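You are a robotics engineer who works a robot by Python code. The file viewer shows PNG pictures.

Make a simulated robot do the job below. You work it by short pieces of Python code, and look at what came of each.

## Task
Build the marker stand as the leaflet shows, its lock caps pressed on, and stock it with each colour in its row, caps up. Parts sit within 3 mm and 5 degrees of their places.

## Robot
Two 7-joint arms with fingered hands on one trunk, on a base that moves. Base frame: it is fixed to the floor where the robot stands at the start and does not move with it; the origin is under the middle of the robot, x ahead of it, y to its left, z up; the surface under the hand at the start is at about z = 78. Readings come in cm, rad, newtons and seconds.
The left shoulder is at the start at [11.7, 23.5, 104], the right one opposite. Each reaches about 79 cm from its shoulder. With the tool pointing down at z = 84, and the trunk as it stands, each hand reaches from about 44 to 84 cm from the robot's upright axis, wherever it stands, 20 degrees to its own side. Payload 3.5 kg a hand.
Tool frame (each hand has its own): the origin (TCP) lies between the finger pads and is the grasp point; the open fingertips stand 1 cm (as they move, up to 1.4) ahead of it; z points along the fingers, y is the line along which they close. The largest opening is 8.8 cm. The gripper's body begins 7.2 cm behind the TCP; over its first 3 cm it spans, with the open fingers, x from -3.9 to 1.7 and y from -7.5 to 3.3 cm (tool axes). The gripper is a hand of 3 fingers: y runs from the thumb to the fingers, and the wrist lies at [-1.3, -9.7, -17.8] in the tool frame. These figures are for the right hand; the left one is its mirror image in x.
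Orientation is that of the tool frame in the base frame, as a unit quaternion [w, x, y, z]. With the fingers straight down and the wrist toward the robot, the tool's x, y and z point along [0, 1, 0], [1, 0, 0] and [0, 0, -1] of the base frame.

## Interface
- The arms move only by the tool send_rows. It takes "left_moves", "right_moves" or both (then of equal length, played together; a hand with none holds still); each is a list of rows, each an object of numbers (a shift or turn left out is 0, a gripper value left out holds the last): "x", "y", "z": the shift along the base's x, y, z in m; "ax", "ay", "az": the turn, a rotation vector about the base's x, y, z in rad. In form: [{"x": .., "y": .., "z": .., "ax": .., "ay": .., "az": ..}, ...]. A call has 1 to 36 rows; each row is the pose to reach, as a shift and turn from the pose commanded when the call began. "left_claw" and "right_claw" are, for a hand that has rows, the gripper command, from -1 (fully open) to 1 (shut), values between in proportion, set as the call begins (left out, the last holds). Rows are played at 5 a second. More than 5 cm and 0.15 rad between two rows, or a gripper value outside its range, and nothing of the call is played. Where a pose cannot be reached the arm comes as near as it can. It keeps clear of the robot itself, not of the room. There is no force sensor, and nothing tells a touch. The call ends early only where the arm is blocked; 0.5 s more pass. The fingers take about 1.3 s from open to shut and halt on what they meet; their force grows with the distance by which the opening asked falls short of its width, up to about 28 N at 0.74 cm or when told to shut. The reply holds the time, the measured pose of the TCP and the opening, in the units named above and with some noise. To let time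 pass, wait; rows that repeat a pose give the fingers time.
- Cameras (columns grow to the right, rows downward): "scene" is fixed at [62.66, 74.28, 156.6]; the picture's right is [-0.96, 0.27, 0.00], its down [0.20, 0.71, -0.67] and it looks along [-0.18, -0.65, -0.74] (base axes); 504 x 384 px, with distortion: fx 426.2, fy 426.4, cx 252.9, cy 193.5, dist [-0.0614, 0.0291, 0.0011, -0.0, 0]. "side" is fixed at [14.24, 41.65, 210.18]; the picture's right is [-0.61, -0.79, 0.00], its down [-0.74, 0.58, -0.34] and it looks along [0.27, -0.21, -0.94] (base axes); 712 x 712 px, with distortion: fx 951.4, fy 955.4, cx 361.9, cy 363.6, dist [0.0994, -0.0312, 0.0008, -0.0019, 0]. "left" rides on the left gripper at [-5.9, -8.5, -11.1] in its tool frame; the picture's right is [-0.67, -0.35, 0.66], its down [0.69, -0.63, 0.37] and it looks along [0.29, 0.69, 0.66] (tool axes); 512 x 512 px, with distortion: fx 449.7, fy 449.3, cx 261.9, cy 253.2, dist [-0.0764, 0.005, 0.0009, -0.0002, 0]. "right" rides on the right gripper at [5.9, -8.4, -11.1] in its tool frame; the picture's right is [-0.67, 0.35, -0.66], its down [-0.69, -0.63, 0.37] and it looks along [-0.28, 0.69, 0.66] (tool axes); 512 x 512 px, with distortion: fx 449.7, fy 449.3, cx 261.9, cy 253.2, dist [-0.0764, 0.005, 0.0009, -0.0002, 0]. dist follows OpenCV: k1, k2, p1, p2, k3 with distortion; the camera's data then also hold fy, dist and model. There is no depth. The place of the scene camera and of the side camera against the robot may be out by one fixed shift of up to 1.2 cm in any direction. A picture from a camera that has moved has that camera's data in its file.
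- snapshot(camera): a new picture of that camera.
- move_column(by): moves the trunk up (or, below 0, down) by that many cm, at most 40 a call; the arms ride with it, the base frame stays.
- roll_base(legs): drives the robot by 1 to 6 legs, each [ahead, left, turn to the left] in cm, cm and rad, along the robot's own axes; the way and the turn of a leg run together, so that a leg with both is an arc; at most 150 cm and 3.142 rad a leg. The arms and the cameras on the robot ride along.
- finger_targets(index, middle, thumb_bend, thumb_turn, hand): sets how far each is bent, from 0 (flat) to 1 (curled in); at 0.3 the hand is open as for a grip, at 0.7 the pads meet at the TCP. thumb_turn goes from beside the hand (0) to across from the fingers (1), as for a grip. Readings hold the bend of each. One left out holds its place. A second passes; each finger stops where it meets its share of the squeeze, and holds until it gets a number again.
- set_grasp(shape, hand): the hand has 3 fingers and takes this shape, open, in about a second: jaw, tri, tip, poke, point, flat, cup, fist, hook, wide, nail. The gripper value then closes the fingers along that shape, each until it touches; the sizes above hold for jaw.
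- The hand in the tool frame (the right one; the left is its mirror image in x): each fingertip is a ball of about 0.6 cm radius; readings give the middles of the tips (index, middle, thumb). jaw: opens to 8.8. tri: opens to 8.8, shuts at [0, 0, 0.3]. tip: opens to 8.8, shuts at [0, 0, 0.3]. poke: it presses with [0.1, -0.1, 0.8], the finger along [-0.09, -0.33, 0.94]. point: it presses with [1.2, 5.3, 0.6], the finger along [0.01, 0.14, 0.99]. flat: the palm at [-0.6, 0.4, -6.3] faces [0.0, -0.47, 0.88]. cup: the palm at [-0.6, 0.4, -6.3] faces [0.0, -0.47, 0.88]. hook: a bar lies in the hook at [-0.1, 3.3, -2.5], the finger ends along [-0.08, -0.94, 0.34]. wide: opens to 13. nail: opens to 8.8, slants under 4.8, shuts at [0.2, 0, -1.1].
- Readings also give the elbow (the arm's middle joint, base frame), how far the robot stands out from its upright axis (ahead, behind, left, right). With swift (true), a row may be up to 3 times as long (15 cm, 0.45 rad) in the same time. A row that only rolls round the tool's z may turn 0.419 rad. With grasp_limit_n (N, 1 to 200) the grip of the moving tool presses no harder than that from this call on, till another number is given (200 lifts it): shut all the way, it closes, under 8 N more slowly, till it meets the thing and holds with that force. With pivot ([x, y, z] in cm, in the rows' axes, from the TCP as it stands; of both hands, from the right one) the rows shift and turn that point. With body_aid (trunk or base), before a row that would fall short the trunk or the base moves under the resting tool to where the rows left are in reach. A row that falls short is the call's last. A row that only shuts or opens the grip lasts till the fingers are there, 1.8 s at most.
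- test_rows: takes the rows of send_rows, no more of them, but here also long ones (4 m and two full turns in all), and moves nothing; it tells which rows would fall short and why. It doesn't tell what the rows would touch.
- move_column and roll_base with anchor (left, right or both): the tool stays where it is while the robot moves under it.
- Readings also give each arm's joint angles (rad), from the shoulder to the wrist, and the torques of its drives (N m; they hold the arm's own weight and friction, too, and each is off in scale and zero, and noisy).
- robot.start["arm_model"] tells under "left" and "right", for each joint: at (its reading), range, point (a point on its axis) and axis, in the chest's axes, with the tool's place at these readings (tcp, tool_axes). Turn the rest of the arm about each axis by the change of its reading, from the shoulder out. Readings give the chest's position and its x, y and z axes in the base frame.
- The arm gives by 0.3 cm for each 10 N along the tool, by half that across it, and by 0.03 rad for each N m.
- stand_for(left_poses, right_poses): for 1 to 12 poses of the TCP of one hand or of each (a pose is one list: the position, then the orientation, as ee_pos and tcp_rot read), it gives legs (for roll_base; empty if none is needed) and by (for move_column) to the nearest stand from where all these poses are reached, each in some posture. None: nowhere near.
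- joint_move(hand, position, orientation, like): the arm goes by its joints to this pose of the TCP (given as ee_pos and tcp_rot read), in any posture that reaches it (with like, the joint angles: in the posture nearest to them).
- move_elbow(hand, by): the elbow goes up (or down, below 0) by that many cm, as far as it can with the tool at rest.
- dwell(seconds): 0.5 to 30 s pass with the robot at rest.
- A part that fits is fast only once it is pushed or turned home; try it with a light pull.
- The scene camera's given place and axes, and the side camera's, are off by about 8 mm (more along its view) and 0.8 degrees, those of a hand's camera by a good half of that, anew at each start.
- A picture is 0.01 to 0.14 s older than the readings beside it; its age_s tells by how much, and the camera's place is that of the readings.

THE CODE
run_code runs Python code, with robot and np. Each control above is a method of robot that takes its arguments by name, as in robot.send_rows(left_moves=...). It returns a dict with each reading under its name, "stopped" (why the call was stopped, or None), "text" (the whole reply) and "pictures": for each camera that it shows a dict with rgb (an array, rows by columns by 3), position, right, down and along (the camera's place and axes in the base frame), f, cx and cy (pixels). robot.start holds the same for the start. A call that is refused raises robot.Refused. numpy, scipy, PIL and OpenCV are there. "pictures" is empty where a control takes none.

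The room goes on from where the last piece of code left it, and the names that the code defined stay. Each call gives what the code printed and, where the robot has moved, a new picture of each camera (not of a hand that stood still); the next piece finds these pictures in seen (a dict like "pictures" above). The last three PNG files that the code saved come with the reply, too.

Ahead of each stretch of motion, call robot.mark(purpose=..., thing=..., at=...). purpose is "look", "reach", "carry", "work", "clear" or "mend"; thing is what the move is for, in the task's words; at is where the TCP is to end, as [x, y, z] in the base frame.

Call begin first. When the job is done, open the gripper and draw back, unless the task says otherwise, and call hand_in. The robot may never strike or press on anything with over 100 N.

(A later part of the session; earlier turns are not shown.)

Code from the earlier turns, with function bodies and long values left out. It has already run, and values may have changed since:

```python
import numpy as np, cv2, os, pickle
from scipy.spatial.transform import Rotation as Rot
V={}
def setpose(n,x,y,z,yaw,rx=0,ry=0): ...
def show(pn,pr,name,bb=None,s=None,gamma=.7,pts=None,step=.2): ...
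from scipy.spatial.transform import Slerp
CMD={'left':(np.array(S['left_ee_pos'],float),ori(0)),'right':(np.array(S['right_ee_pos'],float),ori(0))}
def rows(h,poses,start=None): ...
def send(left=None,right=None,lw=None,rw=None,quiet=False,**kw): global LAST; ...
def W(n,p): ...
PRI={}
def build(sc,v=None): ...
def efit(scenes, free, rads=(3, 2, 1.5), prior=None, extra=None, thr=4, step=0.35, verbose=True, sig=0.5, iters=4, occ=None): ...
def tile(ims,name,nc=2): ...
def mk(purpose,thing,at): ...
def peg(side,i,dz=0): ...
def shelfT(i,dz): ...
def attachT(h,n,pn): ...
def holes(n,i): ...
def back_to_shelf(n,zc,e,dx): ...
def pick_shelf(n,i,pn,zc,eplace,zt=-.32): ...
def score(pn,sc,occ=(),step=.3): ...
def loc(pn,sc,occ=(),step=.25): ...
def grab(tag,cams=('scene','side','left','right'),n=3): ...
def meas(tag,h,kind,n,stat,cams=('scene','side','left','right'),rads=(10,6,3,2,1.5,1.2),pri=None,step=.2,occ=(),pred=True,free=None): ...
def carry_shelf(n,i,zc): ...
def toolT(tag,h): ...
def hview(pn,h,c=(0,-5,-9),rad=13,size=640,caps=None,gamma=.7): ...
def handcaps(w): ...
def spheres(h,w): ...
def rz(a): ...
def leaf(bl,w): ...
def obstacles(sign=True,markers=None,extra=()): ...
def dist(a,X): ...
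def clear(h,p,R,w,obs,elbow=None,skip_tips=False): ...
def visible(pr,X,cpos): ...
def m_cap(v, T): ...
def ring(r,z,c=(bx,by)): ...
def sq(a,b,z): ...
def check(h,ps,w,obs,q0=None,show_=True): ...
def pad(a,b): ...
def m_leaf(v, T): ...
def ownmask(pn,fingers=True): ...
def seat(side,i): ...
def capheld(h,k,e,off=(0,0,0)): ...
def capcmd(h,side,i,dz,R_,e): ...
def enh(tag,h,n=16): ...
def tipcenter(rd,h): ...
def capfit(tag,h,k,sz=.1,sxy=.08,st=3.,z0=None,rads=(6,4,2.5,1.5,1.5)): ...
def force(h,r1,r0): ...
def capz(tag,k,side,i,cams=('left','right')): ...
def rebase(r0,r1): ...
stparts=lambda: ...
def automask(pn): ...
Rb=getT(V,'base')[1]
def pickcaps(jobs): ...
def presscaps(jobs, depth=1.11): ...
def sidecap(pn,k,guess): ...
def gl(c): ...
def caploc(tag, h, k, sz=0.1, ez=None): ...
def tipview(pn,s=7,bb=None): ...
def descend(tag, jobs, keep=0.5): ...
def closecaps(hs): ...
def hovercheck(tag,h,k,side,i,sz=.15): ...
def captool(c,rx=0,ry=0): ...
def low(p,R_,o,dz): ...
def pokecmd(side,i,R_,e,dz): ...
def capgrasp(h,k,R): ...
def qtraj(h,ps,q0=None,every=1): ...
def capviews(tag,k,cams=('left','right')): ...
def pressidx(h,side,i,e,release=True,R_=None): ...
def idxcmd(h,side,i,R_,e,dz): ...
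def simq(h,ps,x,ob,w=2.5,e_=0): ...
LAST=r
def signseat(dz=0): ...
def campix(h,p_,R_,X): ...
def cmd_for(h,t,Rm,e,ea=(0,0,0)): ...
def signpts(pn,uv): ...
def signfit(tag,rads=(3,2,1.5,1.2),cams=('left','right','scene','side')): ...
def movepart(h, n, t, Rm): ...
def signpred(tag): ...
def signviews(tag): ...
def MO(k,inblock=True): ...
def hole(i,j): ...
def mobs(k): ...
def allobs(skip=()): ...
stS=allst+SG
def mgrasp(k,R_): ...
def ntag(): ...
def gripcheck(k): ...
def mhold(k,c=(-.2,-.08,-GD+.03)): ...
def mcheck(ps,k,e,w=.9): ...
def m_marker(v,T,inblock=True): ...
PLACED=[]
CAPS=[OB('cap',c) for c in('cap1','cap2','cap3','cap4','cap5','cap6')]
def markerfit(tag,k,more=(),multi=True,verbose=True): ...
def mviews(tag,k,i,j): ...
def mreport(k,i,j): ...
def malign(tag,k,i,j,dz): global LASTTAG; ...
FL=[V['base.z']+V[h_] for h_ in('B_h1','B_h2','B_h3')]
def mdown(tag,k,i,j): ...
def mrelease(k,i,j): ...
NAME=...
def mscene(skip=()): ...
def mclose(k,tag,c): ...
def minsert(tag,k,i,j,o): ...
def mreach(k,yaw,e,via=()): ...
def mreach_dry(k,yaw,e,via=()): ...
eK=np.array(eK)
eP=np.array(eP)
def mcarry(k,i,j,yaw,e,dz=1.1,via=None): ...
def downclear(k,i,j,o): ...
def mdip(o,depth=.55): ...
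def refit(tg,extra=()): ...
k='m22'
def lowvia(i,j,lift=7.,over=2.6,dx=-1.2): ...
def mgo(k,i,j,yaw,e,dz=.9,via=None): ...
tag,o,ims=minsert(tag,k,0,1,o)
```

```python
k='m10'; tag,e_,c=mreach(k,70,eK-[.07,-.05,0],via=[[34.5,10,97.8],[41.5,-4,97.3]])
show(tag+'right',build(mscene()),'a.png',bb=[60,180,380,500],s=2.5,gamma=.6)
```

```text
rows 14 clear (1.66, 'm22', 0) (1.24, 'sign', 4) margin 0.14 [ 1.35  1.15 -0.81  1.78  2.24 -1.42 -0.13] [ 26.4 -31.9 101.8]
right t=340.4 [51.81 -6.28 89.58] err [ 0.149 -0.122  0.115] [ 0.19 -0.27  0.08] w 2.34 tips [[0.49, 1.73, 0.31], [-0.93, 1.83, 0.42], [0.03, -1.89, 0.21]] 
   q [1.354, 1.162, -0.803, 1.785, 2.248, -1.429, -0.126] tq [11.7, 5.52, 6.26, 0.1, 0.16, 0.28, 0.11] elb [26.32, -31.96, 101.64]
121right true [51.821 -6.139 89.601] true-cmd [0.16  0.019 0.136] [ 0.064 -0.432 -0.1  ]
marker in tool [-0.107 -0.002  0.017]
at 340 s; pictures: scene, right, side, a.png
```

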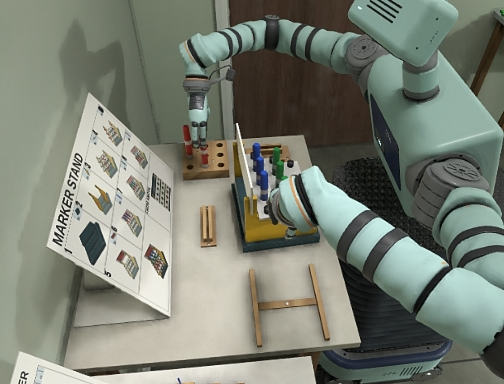

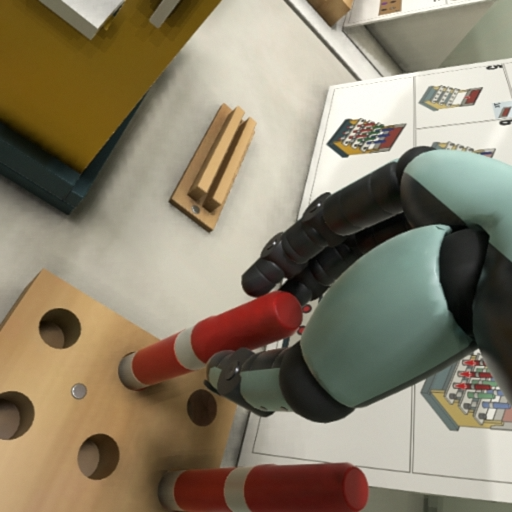

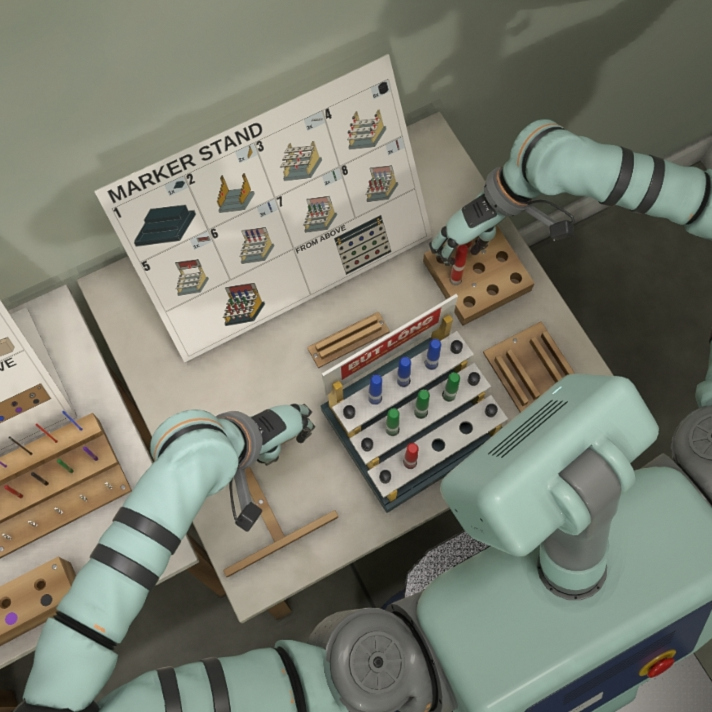

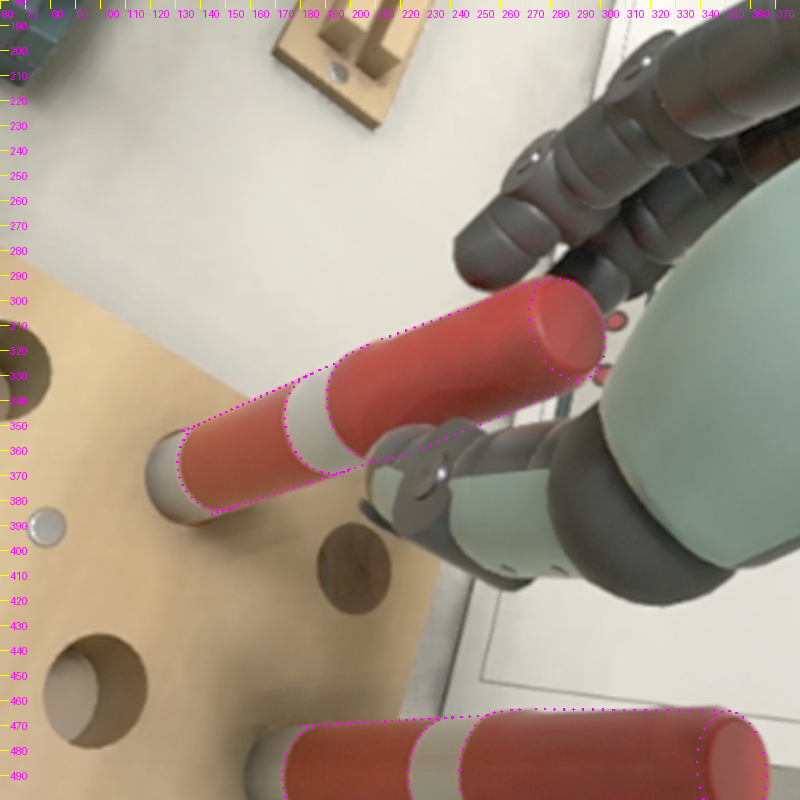

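```python
tc,ims=mclose(k,tag,c)
def lowvia2(i,j,way,lift=7.,over=3.,dx=.1):
    def f(p0,Rq,hv,Rp):
        mid=hole(i,-1)+Rb@[dx,-6.,0]; sl=Slerp([0,1],Rot.concatenate([Rq,Rp]))
        return [(p0+[0,0,3],Rq,1.5),(p0+[0,0,lift],Rq,4.),(np.r_[way,hv[2]+over-.7],sl(.4),4.),(np.r_[mid[:2],hv[2]+over],sl(.8),4.),(hv+Rb@[-.1,-1.5,1.5],Rp,4.),(hv,Rp,1.5)]
    return f
for yaw in (80,84):
    ps=mcarry(k,0,0,yaw,eP,.9,lowvia(0,0,over=3.,dx=.1,lift=8.)); mcheck(ps,k,eP)
    ps=mcarry(k,0,0,yaw,eP,.9,lowvia2(0,0,[38,-3.5])); mcheck(ps,k,eP)
print(np.array([p for p,_ in ps]).round(1))
tile(ims,'a.png')
```

```text
right t=341.5 [51.82 -6.25 89.53] err [ 0.159 -0.092  0.065] [ 0.19 -0.27  0.08] w 0.96 tips [[0.51, 0.97, 0.28], [-0.85, 0.93, 0.31], [0.04, -1.19, 0.36]] 
   q [1.354, 1.162, -0.803, 1.785, 2.246, -1.428, -0.124] tq [11.34, 5.19, 6.28, 0.15, 0.17, 0.37, 0.08] elb [26.32, -31.96, 101.64]
tips centre [-0.141 -0.019  1.185]
rows 14 marker (0.58, 's1', 13) hand (2.29, 'sign', 4) margin 0.09 [ 1.8   0.94 -0.94  2.36  2.1  -1.32  0.69] [ 33.4 -24.9 109.4]
rows 14 marker (0.58, 's1', 13) hand (3.33, 'm01', 7) margin 0.10 [ 1.8   0.94 -0.94  2.36  2.1  -1.32  0.69] [ 33.4 -24.9 109.5]
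rows 14 marker (0.58, 's1', 13) hand (2.3, 'sign', 4) margin 0.10 [ 1.79  0.93 -0.93  2.34  2.14 -1.32  0.59] [ 33.6 -24.8 108.9]
rows 14 marker (0.58, 's1', 13) hand (3.33, 'm01', 7) margin 0.12 [ 1.79  0.93 -0.93  2.34  2.14 -1.32  0.59] [ 33.5 -24.8 109. ]
[[ 51.7  -6.2  90.2]
 [ 51.7  -6.2  91.6]
 [ 51.7  -6.2  94. ]
 [ 50.3  -5.9  96.7]
 [ 46.8  -5.2  97.6]
 [ 43.2  -4.5  98.4]
 [ 39.6  -3.8  99.3]
 [ 36.6  -1.9  99.8]
 [ 34.    0.9 100.1]
 [ 32.7   4.1 100.1]
 [ 32.8   7.8  99.5]
 [ 33.   11.2  98.8]
 [ 33.2  12.6  97.8]
 [ 33.3  13.   97.3]]
at 342 s; pictures: scene, right, side, a.png
```

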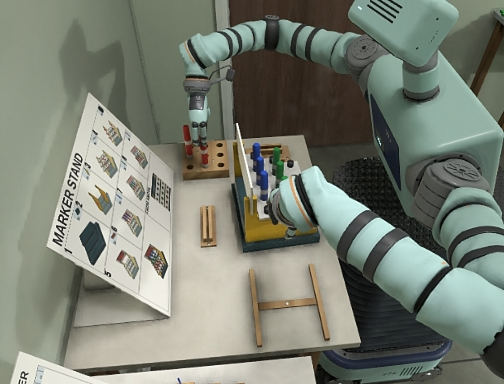

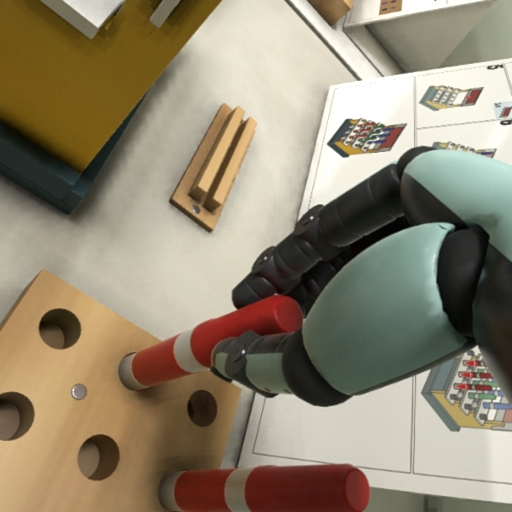

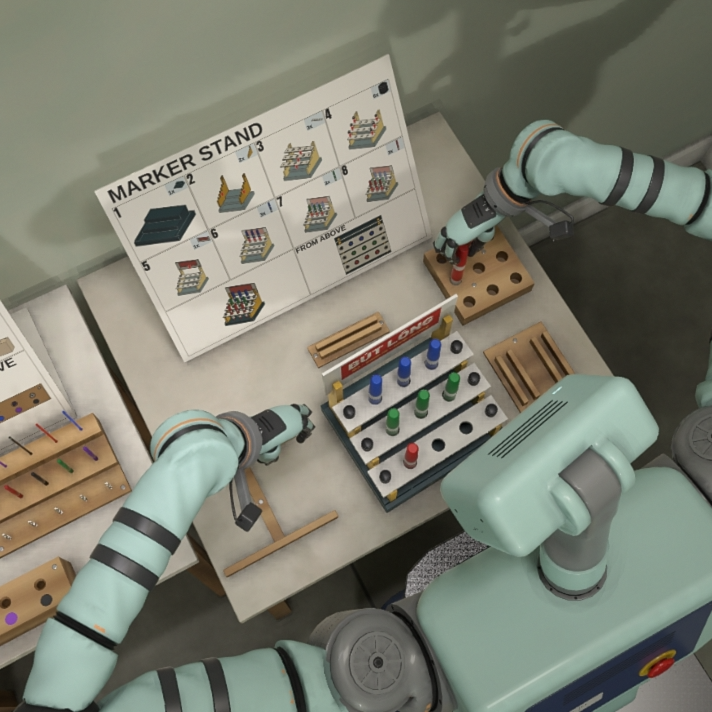

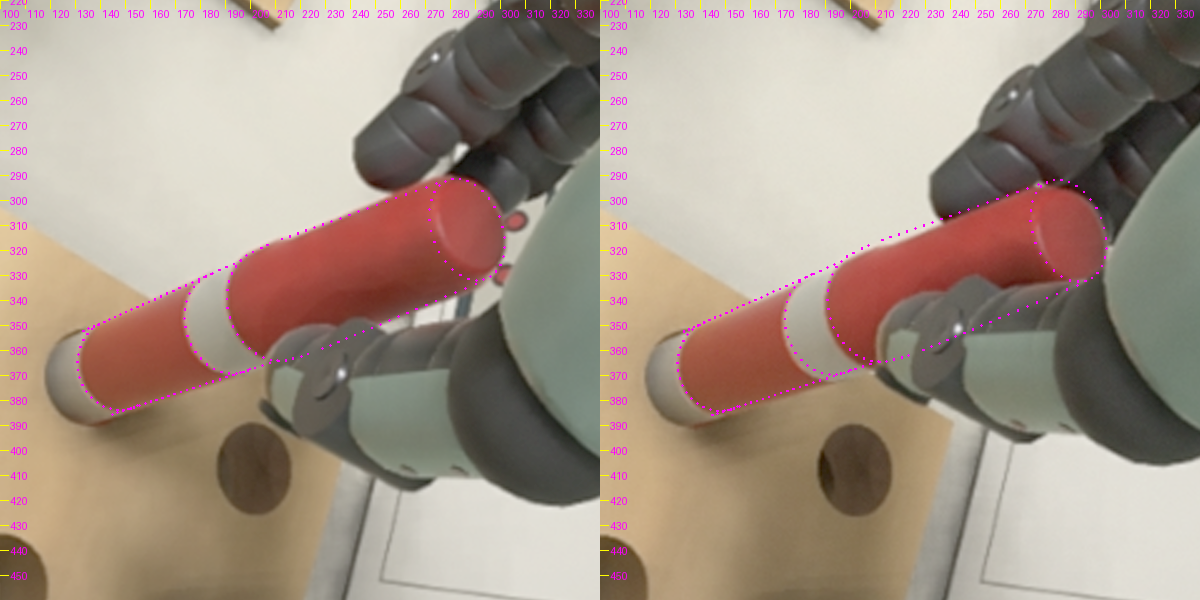

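```python
tag,o,i2=mgo(k,0,0,80,eP,via=lowvia2(0,0,[38,-3.5])); tile(i2,'a.png'); downclear(k,0,0,o)
```

```text
rows 14 marker (0.58, 's1', 13) hand (3.33, 'm01', 7) margin 0.10 [ 1.8   0.94 -0.94  2.36  2.1  -1.32  0.69] [ 33.4 -24.9 109.5]
right t=344.8 [33.7  13.03 97.28] err [ 0.382 -0.021 -0.055] [ 0.   0.  -0.1] w 0.86 tips [[0.62, 1.04, 0.21], [-0.85, 0.93, 0.31], [0.07, -1.25, 0.36]] 
   q [1.805, 0.949, -0.932, 2.363, 2.101, -1.319, 0.689] tq [9.78, 2.82, 5.23, -1.77, -0.1, 0.32, 0.07] elb [33.14, -24.82, 109.44]
123right true [33.636 12.964 97.198] true-cmd [ 0.318 -0.087 -0.137] [ 0.126 -0.095 -0.048]
m10 end - hole [0.024 0.003 0.949] tilt 0.06 0.23 top in tool [-0.04 -0.06 -1.82]
score 97.7293752066757 hole moved [ 0.005 -0.005  0.   ]
room (0.35, 'm22', 4)
at 345 s; pictures: scene, right, side, a.png
```

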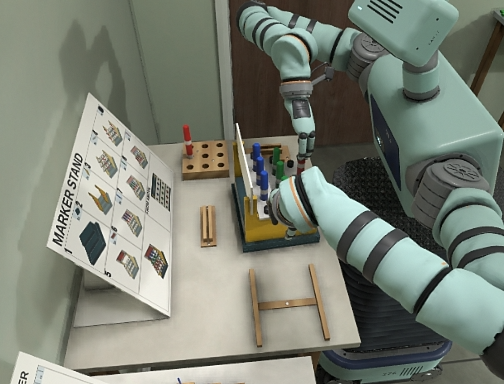

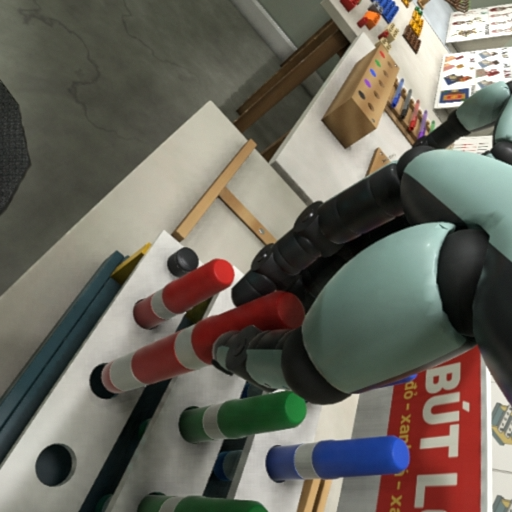

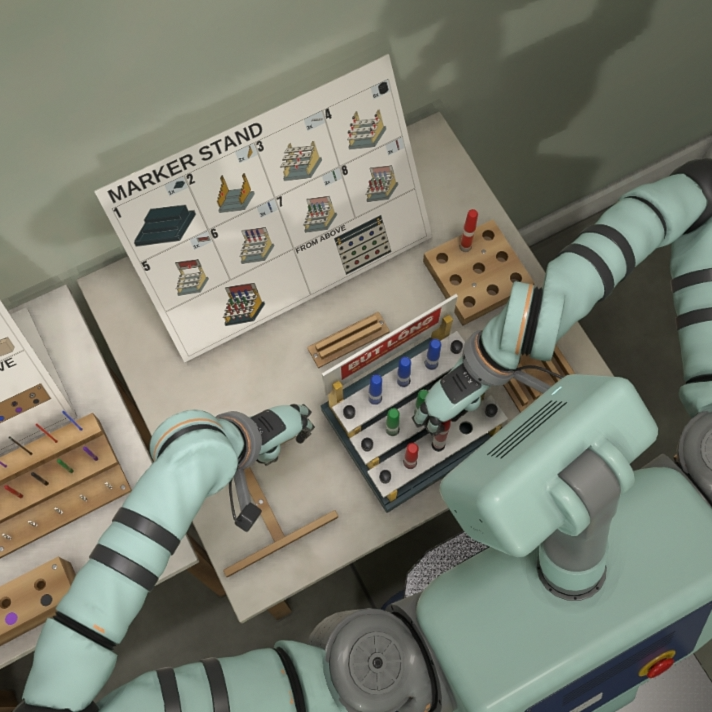

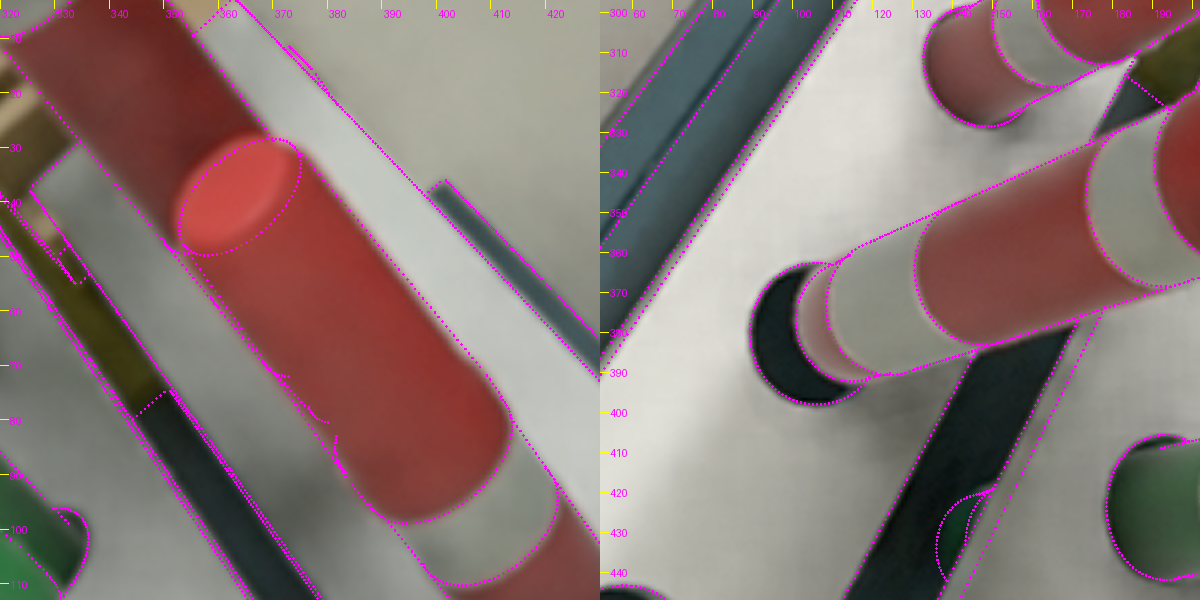

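```python
tag,o,ims=minsert(tag,k,0,0,o); tile(ims,'a.png')
```

```text
right t=346.1 [33.48 12.98 95.82] err [ 0.187 -0.068 -0.016] [ 0.11 -0.01 -0.1 ] w 0.86 tips [[0.62, 1.04, 0.21], [-0.85, 0.93, 0.31], [0.07, -1.25, 0.36]] 
   q [1.77, 0.946, -0.951, 2.386, 2.046, -1.304, 0.695] tq [10.27, 2.61, 5.04, -1.75, 0.02, 0.25, 0.1] elb [33.23, -25.02, 108.45]
124right true [33.527 12.919 95.769] true-cmd [ 0.233 -0.129 -0.066] [ 0.189 -0.213 -0.057]
m10 end - hole [-0.055 -0.017 -0.495] tilt 0.22 0.14 top in tool [-0.06 -0.07 -1.8 ]
force [ 0.5  0.6 -0. ] score 90.617511603089
right t=347.8 [33.66 13.18 91.28] err [0.338 0.074 0.098] [ 0.22  0.14 -0.1 ] w 0.87 tips [[0.62, 1.04, 0.21], [-0.85, 0.93, 0.31], [0.07, -1.25, 0.36]] 
   q [1.66, 0.911, -1.023, 2.419, 1.868, -1.276, 0.696] tq [10.4, 2.77, 4.52, -1.14, 0.02, 0.04, 0.12] elb [33.73, -24.99, 105.21]
force [0.3 1.1 1. ]
m10 end over floor [-0.05 -0.11  0.2 ] tilt -0.89 0.03
at 350 s; pictures: scene, right, side, a.png
```

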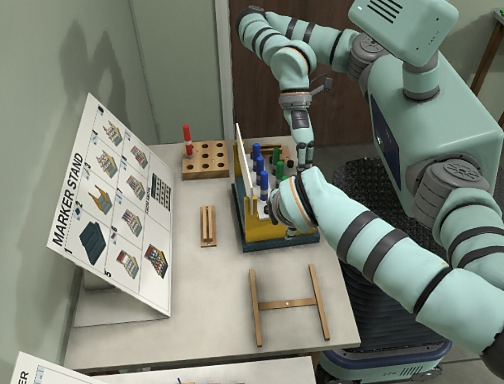

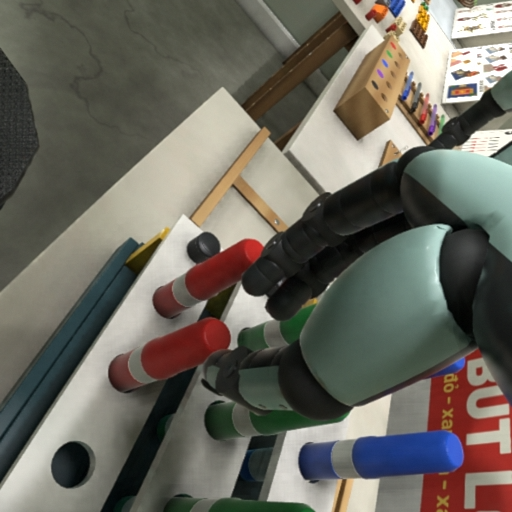

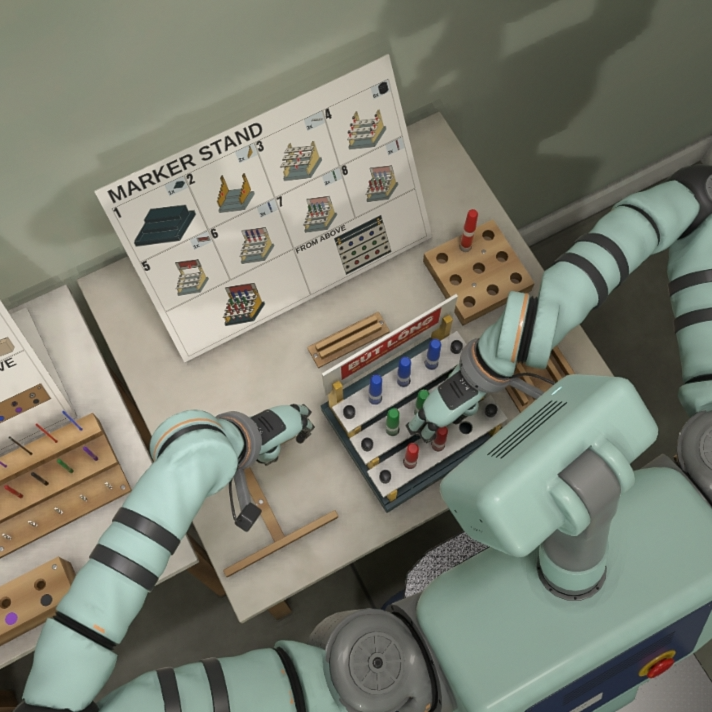

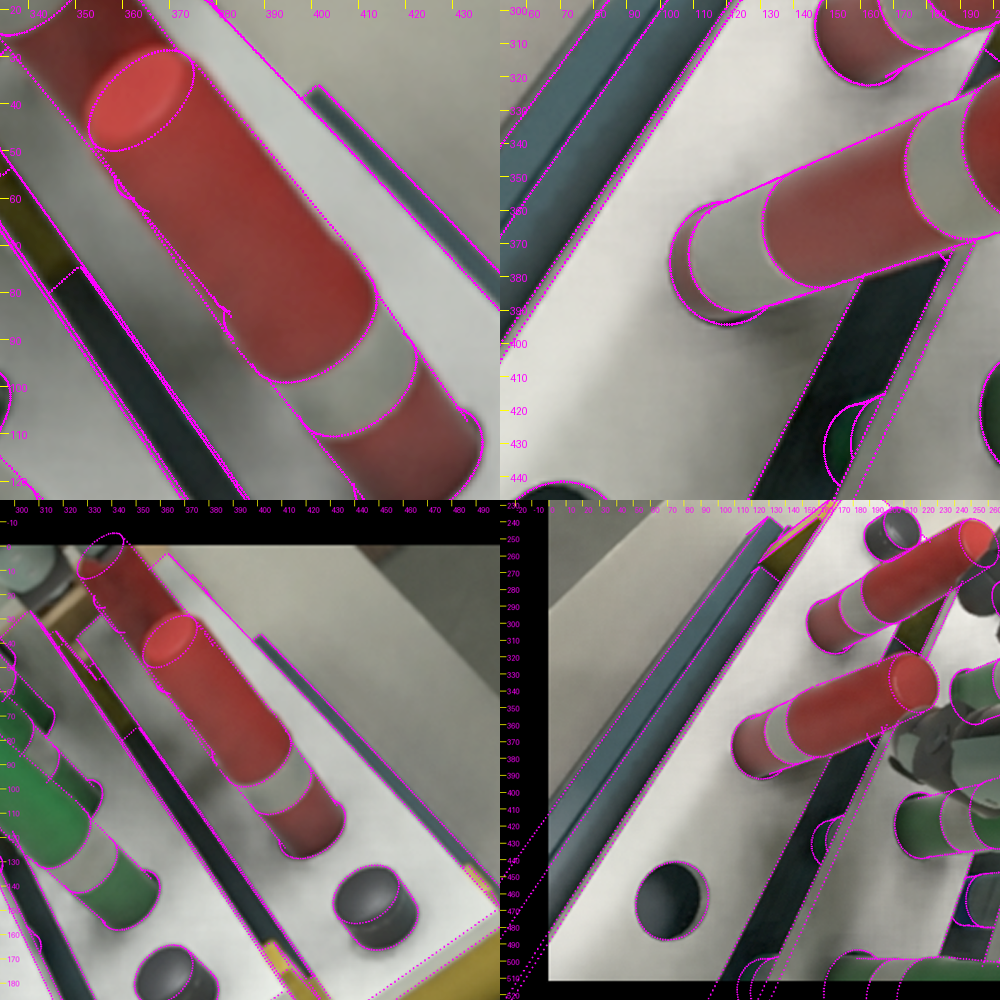

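```python
print(CMD['right'][0])
via=[[34.2,6.5,97.3],[41.5,-4.5,97.]]
for yaw in (62,70): mreach_dry('m01',yaw,eK,via=via)
k='m01'; tag,e_,c=mreach(k,68,eK-[.12,-.05,0],via=via)
show(tag+'right',build(mscene()),'a.png',bb=[60,180,380,500],s=2.5,gamma=.6)
```

```text
[33.322 13.106 94.782]
62 rows 14 clear (1.43, 'm10', 0) (1.32, 'm02', 3) margin 0.11 [ 1.37  1.19 -0.83  1.64  2.25 -1.41 -0.16] [ 25.9 -32.3 102.4] final (7.09, 'leaflet', 3)
70 rows 14 clear (1.43, 'm10', 0) (1.34, 'm02', 3) margin 0.11 [ 1.38  1.15 -0.82  1.57  2.34 -1.51 -0.29] [ 26.9 -31.7 101.9] final (7.24, 'leaflet', 3)
rows 14 clear (1.43, 'm10', 0) (1.38, 'm02', 3) margin 0.11 [ 1.38  1.15 -0.82  1.58  2.32 -1.49 -0.26] [ 26.7 -31.8 102. ]
right t=353.7 [ 55.17 -10.84  89.47] err [ 0.235 -0.072  0.005] [-0.11  0.02 -0.26] w 2.34 tips [[0.58, 1.92, 0.38], [-0.87, 1.75, 0.29], [0.07, -1.87, 0.26]] 
   q [1.377, 1.161, -0.819, 1.585, 2.321, -1.487, -0.253] tq [12.64, 6.21, 6.23, 0.05, 0.25, 0.27, 0.12] elb [26.62, -31.82, 102.2]
126right true [ 55.15  -10.736  89.588] true-cmd [0.215 0.032 0.123] [-0.143 -0.181 -0.158]
marker in tool [-0.015 -0.05   0.003]
at 354 s; pictures: scene, right, side, a.png
```

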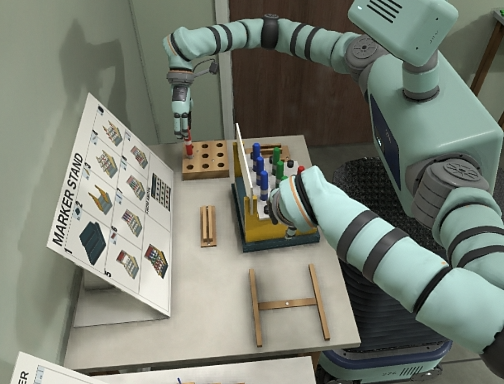

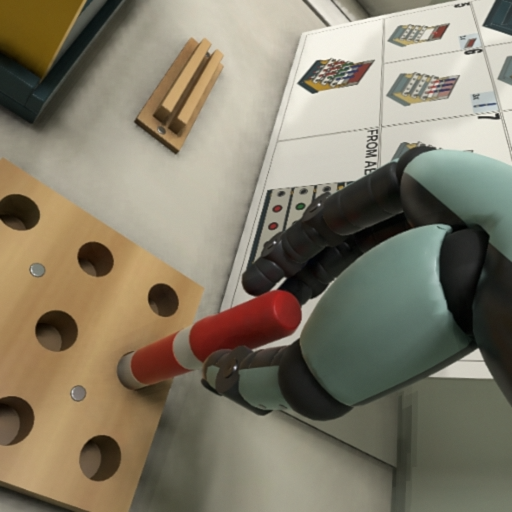

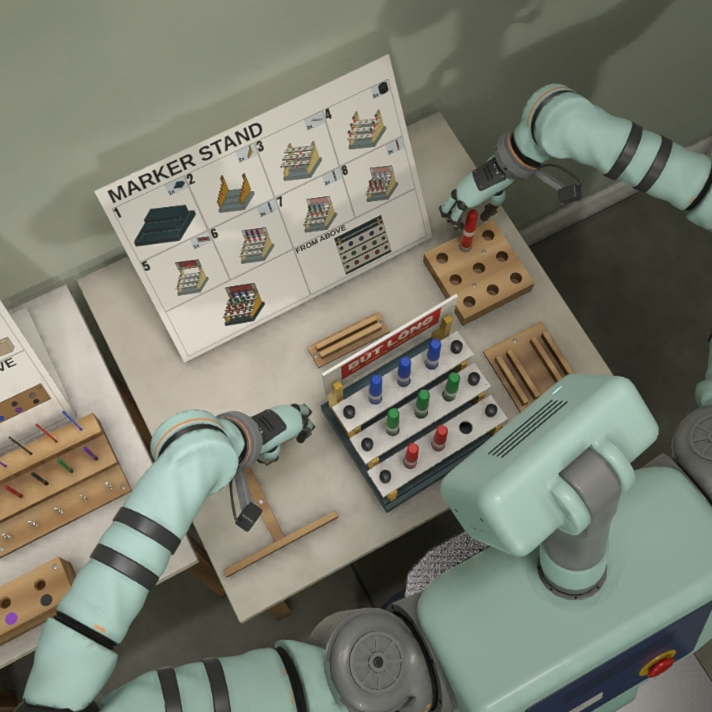

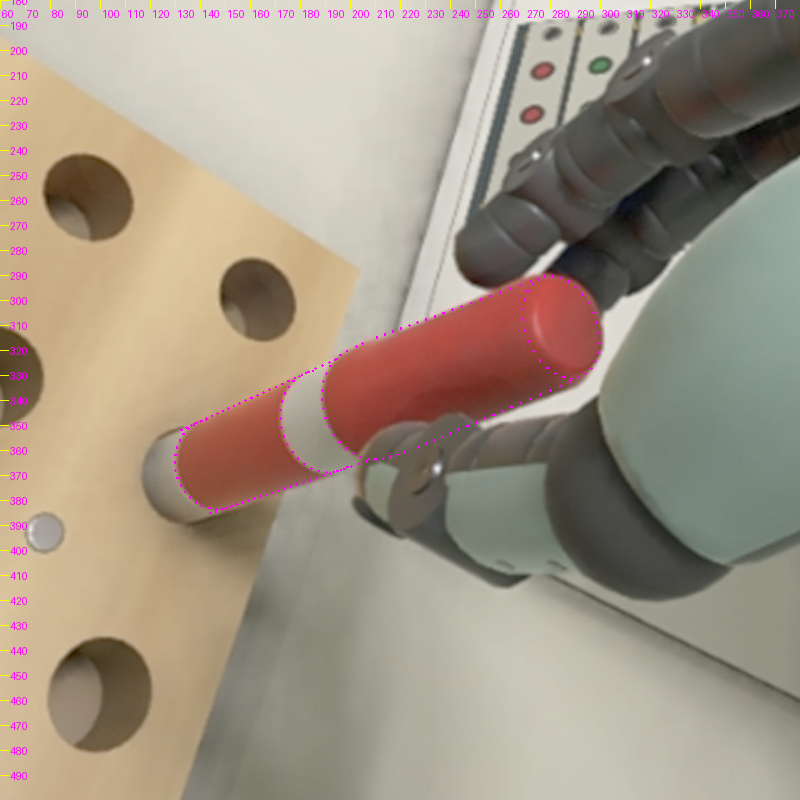

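```python
tc,ims=mclose(k,tag,c)
def lastvia(p0,Rq,hv,Rp):
    mid=hole(0,-1)+Rb@[.6,-6.5,0]; sl=Slerp([0,1],Rot.concatenate([Rq,Rp]))
    return [(p0+[0,0,3],Rq,1.5),(p0+[0,0,7],Rq,4.),(np.r_[mid[:2],hv[2]+3.],sl(.85),4.),(hv+Rb@[0,-1.5,1.8],Rp,4.),(hv,Rp,1.5)]
for yaw in (80,85,90,95):
    ps=mcarry(k,0,-1,yaw,eP+[.08,-.05,-.05],.9,lastvia); mcheck(ps,k,eP)
    pf,Rf=ps[-1]; dn=[(pf-[0,0,d],Rf) for d in(1,2,3,4,5,6.1)]
    x,el,mm,c2=simq('right',ps+dn,np.array(LAST['right_joint angles']),allobs([k]),w=2.45,e_=eP); print('   down',yaw,x.round(2),'margin %.2f'%mm,c2)
print(np.array([p for p,_ in ps]).round(1))
tile(ims,'a.png')
```

```text
right t=354.8 [ 55.18 -10.84  89.51] err [ 0.245 -0.072  0.045] [-0.11  0.02 -0.26] w 0.8 tips [[0.54, 1.05, 0.27], [-0.97, 0.77, 0.43], [0.06, -1.39, 0.3]] 
   q [1.379, 1.161, -0.819, 1.585, 2.323, -1.487, -0.253] tq [12.14, 5.78, 5.87, 0.16, 0.21, 0.17, 0.12] elb [26.62, -31.82, 102.2]
tips centre [-0.027 -0.106  1.287]
rows 14 marker (0.63, 's1', 13) hand (2.63, 'sign', 4) margin 0.09 [ 1.73  1.12 -0.87  2.42  2.2  -1.3   0.55] [ 29.6 -29.1 109.2]
   down 80 [ 1.57  1.08 -0.95  2.49  1.96 -1.25  0.55] margin 0.03 (0.38, 'm10', 4)
rows 14 marker (0.63, 's1', 13) hand (2.64, 'sign', 4) margin 0.12 [ 1.71  1.1  -0.86  2.39  2.26 -1.32  0.44] [ 29.9 -28.9 108.7]
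   down 85 [ 1.55  1.07 -0.93  2.46  2.03 -1.26  0.43] margin 0.06 (0.14, 'm10', 4)
rows 14 marker (0.63, 's1', 13) hand (2.66, 'sign', 4) margin 0.15 [ 1.69  1.08 -0.85  2.36  2.32 -1.34  0.34] [ 30.3 -28.7 108.2]
   down 90 [ 1.53  1.05 -0.92  2.42  2.1  -1.29  0.32] margin 0.09 (-0.07, 'm10', 4)
rows 14 marker (0.63, 's1', 13) hand (2.69, 'sign', 4) margin 0.18 [ 1.68  1.06 -0.84  2.33  2.38 -1.37  0.24] [ 30.7 -28.3 107.7]
   down 95 [ 1.52  1.03 -0.91  2.39  2.16 -1.32  0.21] margin 0.12 (-0.21, 'm10', 4)
[[ 54.9 -10.8  90.2]
 [ 54.9 -10.8  91.6]
 [ 54.9 -10.8  94. ]
 [ 53.8 -10.1  96.6]
 [ 50.6  -8.3  97.2]
 [ 47.4  -6.4  97.8]
 [ 44.1  -4.5  98.4]
 [ 40.9  -2.6  99. ]
 [ 37.6  -0.8  99.5]
 [ 34.4   1.1 100.1]
 [ 32.9   4.   99.9]
 [ 32.7   7.   99. ]
 [ 32.8   8.2  97.9]
 [ 32.8   8.6  97.4]]
at 355 s; pictures: scene, right, side, a.png
```

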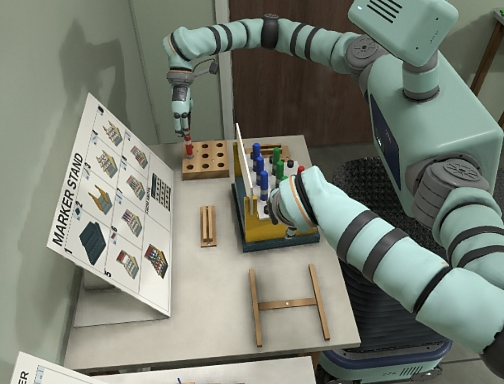

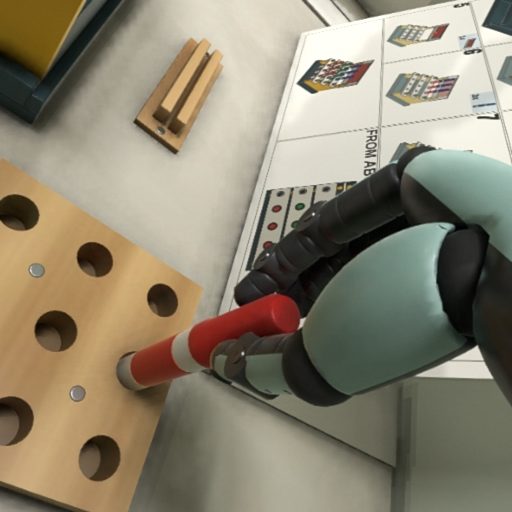

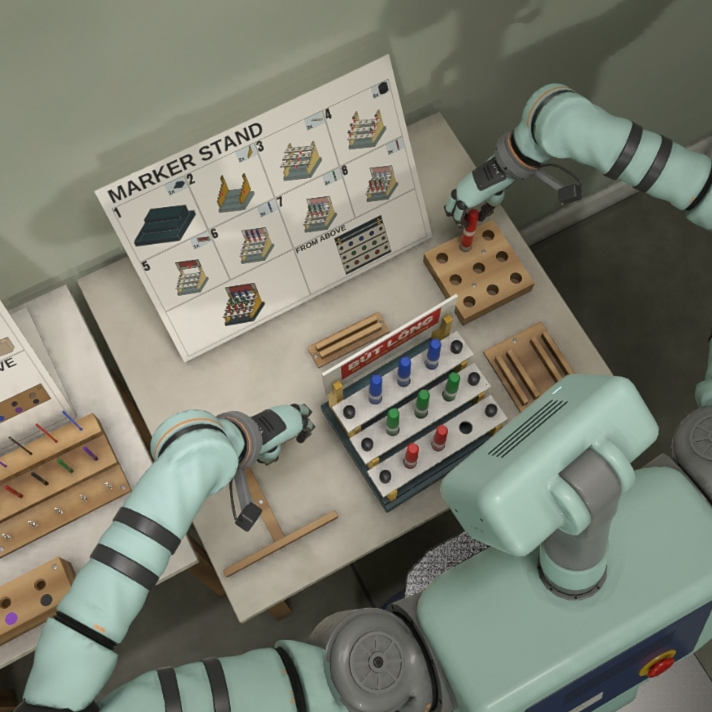

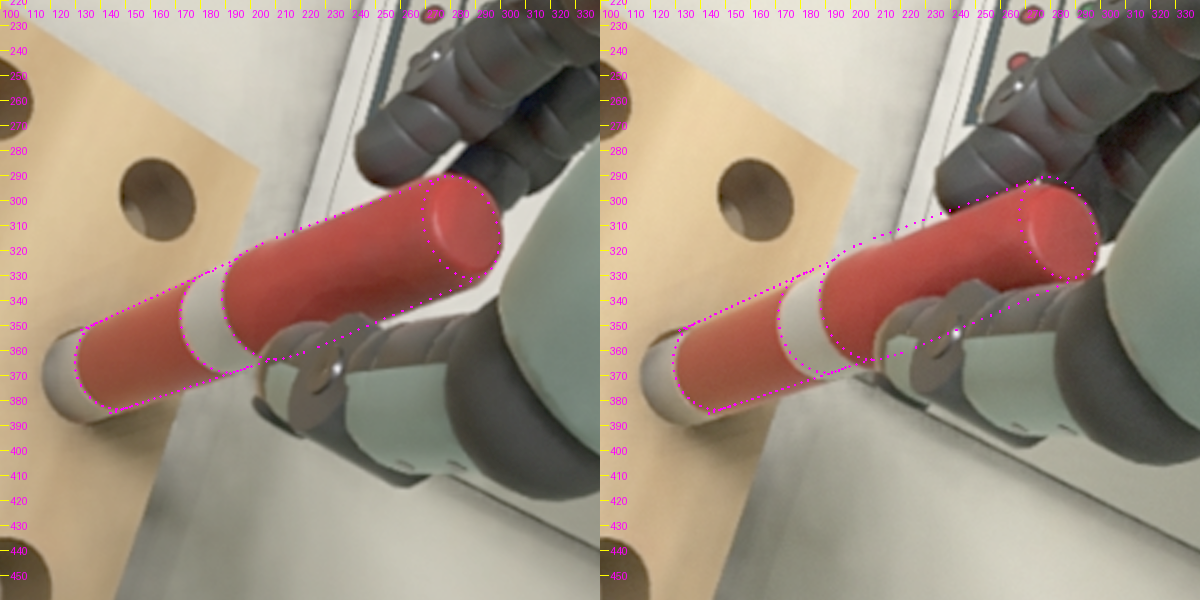

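```python
eL=eP+[.08,-.05,-.05]
ps=mcarry(k,0,-1,83,eL,.9,lastvia); pf,Rf=ps[-1]; dn=[(pf-[0,0,d],Rf) for d in(1,2,3,4,5,6.2)]
tt=robot.test_rows(right_moves=rows('right',ps+dn))['text']; print(tt[:200]); assert 'every row' in tt
tag,o,i2=mgo(k,0,-1,83,eL,via=lastvia); tile(i2,'a.png'); downclear(k,0,-1,o)
```

```text
every row is in reach
right fingertips at the last pose, as now bent (base frame): [[32.7, 9.7, 90.9], [34.1, 9.3, 90.8], [32.9, 7.2, 90.9]]
rows 14 marker (0.58, 's1', 13) hand (2.6, 'sign', 4) margin 0.11 [ 1.71  1.11 -0.86  2.41  2.24 -1.31  0.48] [ 29.8 -29.  108.9]
right t=358.0 [33.05  8.55 97.33] err [ 0.228 -0.082 -0.043] [ 0.    0.   -0.11] w 0.77 tips [[0.38, 0.98, 0.24], [-0.93, 0.89, 0.35], [-0.1, -1.2, 0.28]] 
   q [1.709, 1.114, -0.846, 2.412, 2.246, -1.323, 0.496] tq [9.27, 3.5, 5.06, -2.1, -0.03, 0.34, 0.06] elb [29.63, -29.11, 108.89]
128right true [33.024  8.528 97.237] true-cmd [ 0.201 -0.105 -0.137] [-0.009 -0.151 -0.091]
m01 end - hole [ 0.043 -0.306  0.984] tilt -1.04 -0.61 top in tool [-0.04 -0.14 -1.81]
score 83.61753947863956 hole moved [0.03  0.015 0.   ]
room (-0.06, 'm10', 4)
at 358 s; pictures: scene, right, side, a.png
```

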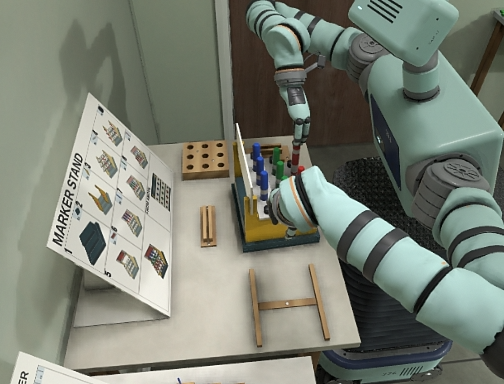

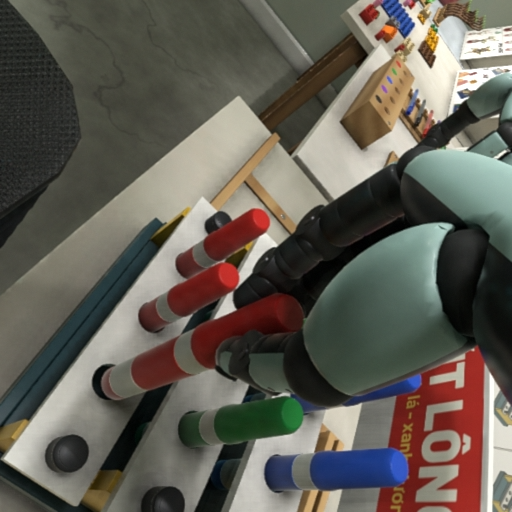

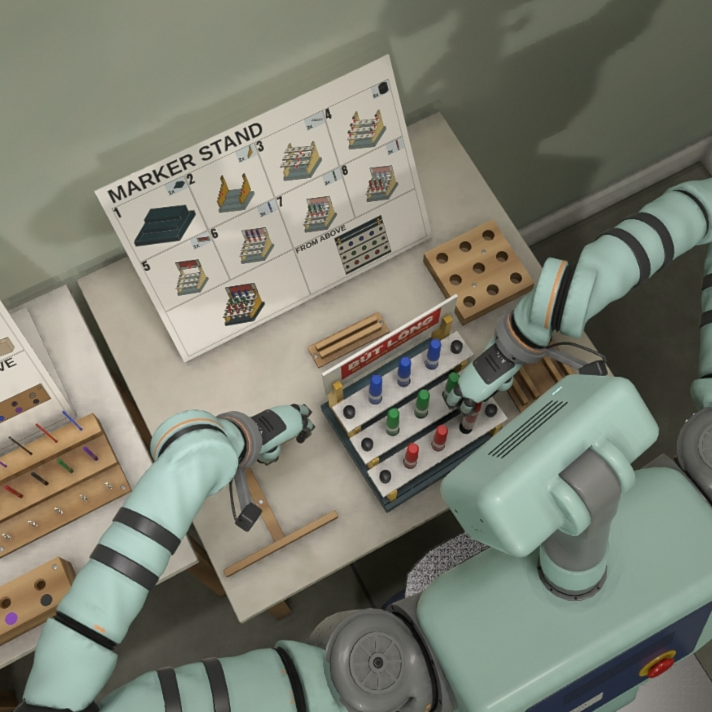

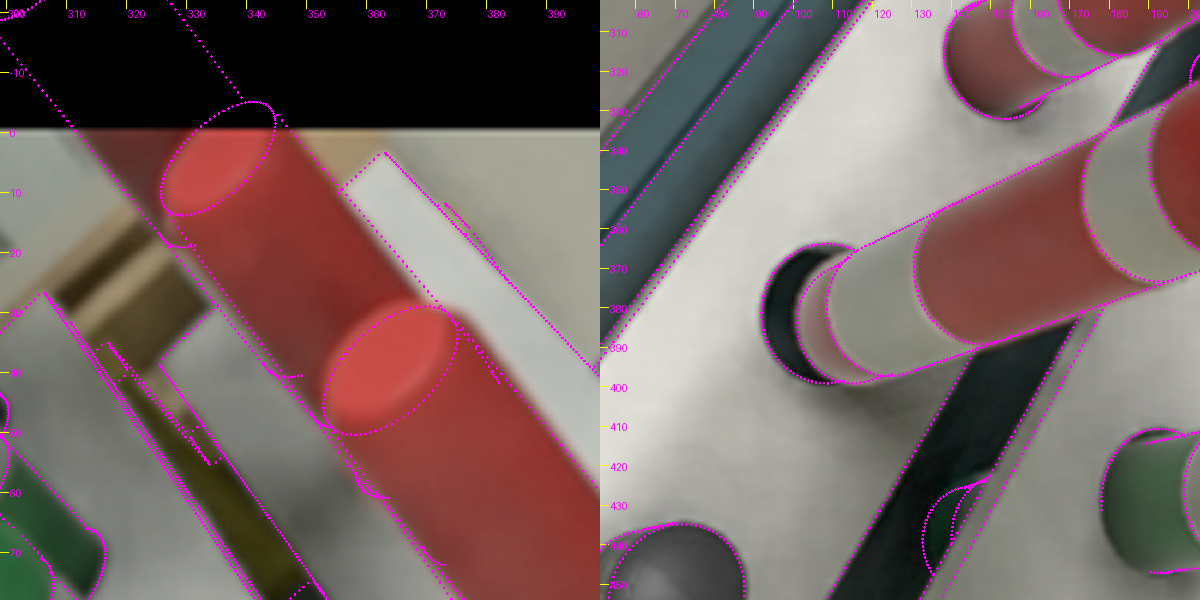

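```python
def mrelease(k,i,j):
    p0_,Rq=CMD['right']; p1=p0_+Rq.apply([0,-.12,0]); up=p1+[0,0,3.6]; mk('clear',NAME[k],up)
    r=send(right=[(p0_,Rq),(p1,Rq)]+path_from(p1,up,Rq),rw=2.25,quiet=True); PLACED.append(k)
    tag=ntag(); grab(tag,('left','right','side'),n=2); setpose(k,*hole(i,j)[:2],FL[i]+V['M_L'],0); pp=[]
    st=stS+CAPS+[MO(m,False) for m in PLACED[:-1]]; pns=[tag+'left',tag+'right']
    for pn in pns: pp+=loc(pn,st,[MO(k,False)])
    fr=[k+'.'+s for s in('x','y','z','rx','ry')]; pr={**PRI,k+'.x':.5,k+'.y':.5,k+'.z':.3,k+'.rx':4.,k+'.ry':4.}
    efit({pn:[MO(k,False)] for pn in pns},fr,rads=(12,7,4,2),step=.3,prior=pr,occ={pn:st for pn in pns},verbose=False,iters=2,sig=.8)
    efit({pn:st+[MO(k,False)] for pn in pns},fr+pp,rads=(2,1.5),step=.2,prior=pr,verbose=False,iters=3)
    print(k,'end over floor',(W(k,[0,0,-V['M_L']])-np.r_[hole(i,j)[:2],FL[i]]).round(2),'tilt %.2f %.2f'%(V[k+'.rx'],V[k+'.ry'])); return mviews(tag,k,i,j)
def path_from(a,b,Rq): return [(a+(b-a)*s,Rq) for s in(.25,.7,1.)]
tag,o,ims=minsert(tag,k,0,-1,o); tile(ims,'a.png')
```

```text
right t=359.4 [33.09  8.88 95.89] err [ 0.311 -0.058  0.051] [ 0.    0.   -0.22] w 0.77 tips [[0.38, 0.98, 0.24], [-0.93, 0.89, 0.35], [-0.1, -1.2, 0.28]] 
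   q [1.677, 1.098, -0.869, 2.431, 2.18, -1.304, 0.506] tq [9.38, 3.36, 4.7, -2.02, -0.01, 0.28, 0.05] elb [30.0, -28.92, 107.94]
129right true [32.988  8.843 95.784] true-cmd [ 0.208 -0.096 -0.055] [ 0.053 -0.188 -0.162]
m01 end - hole [ 0.008  0.046 -0.474] tilt -0.62 -0.46 top in tool [-0.09 -0.18 -1.81]
force [ 0.  -0.1  0.9] score 75.1072340459235
right t=361.0 [33.29  8.74 91.41] err [ 0.433 -0.038  0.243] [-0.01  0.08  0.  ] w 0.73 tips [[0.56, 0.92, 0.37], [-0.95, 0.91, 0.31], [-0.16, -1.35, 0.36]] 
   q [1.546, 1.077, -0.923, 2.461, 2.014, -1.26, 0.473] tq [10.01, 3.31, 4.76, -1.18, 0.05, 0.21, 0.09] elb [29.68, -29.18, 104.43]
force [ 0.9  1.1 -0.7]
m01 end over floor [-0.06 -0.17  0.15] tilt -1.23 0.25
at 363 s; pictures: scene, right, side, a.png
```

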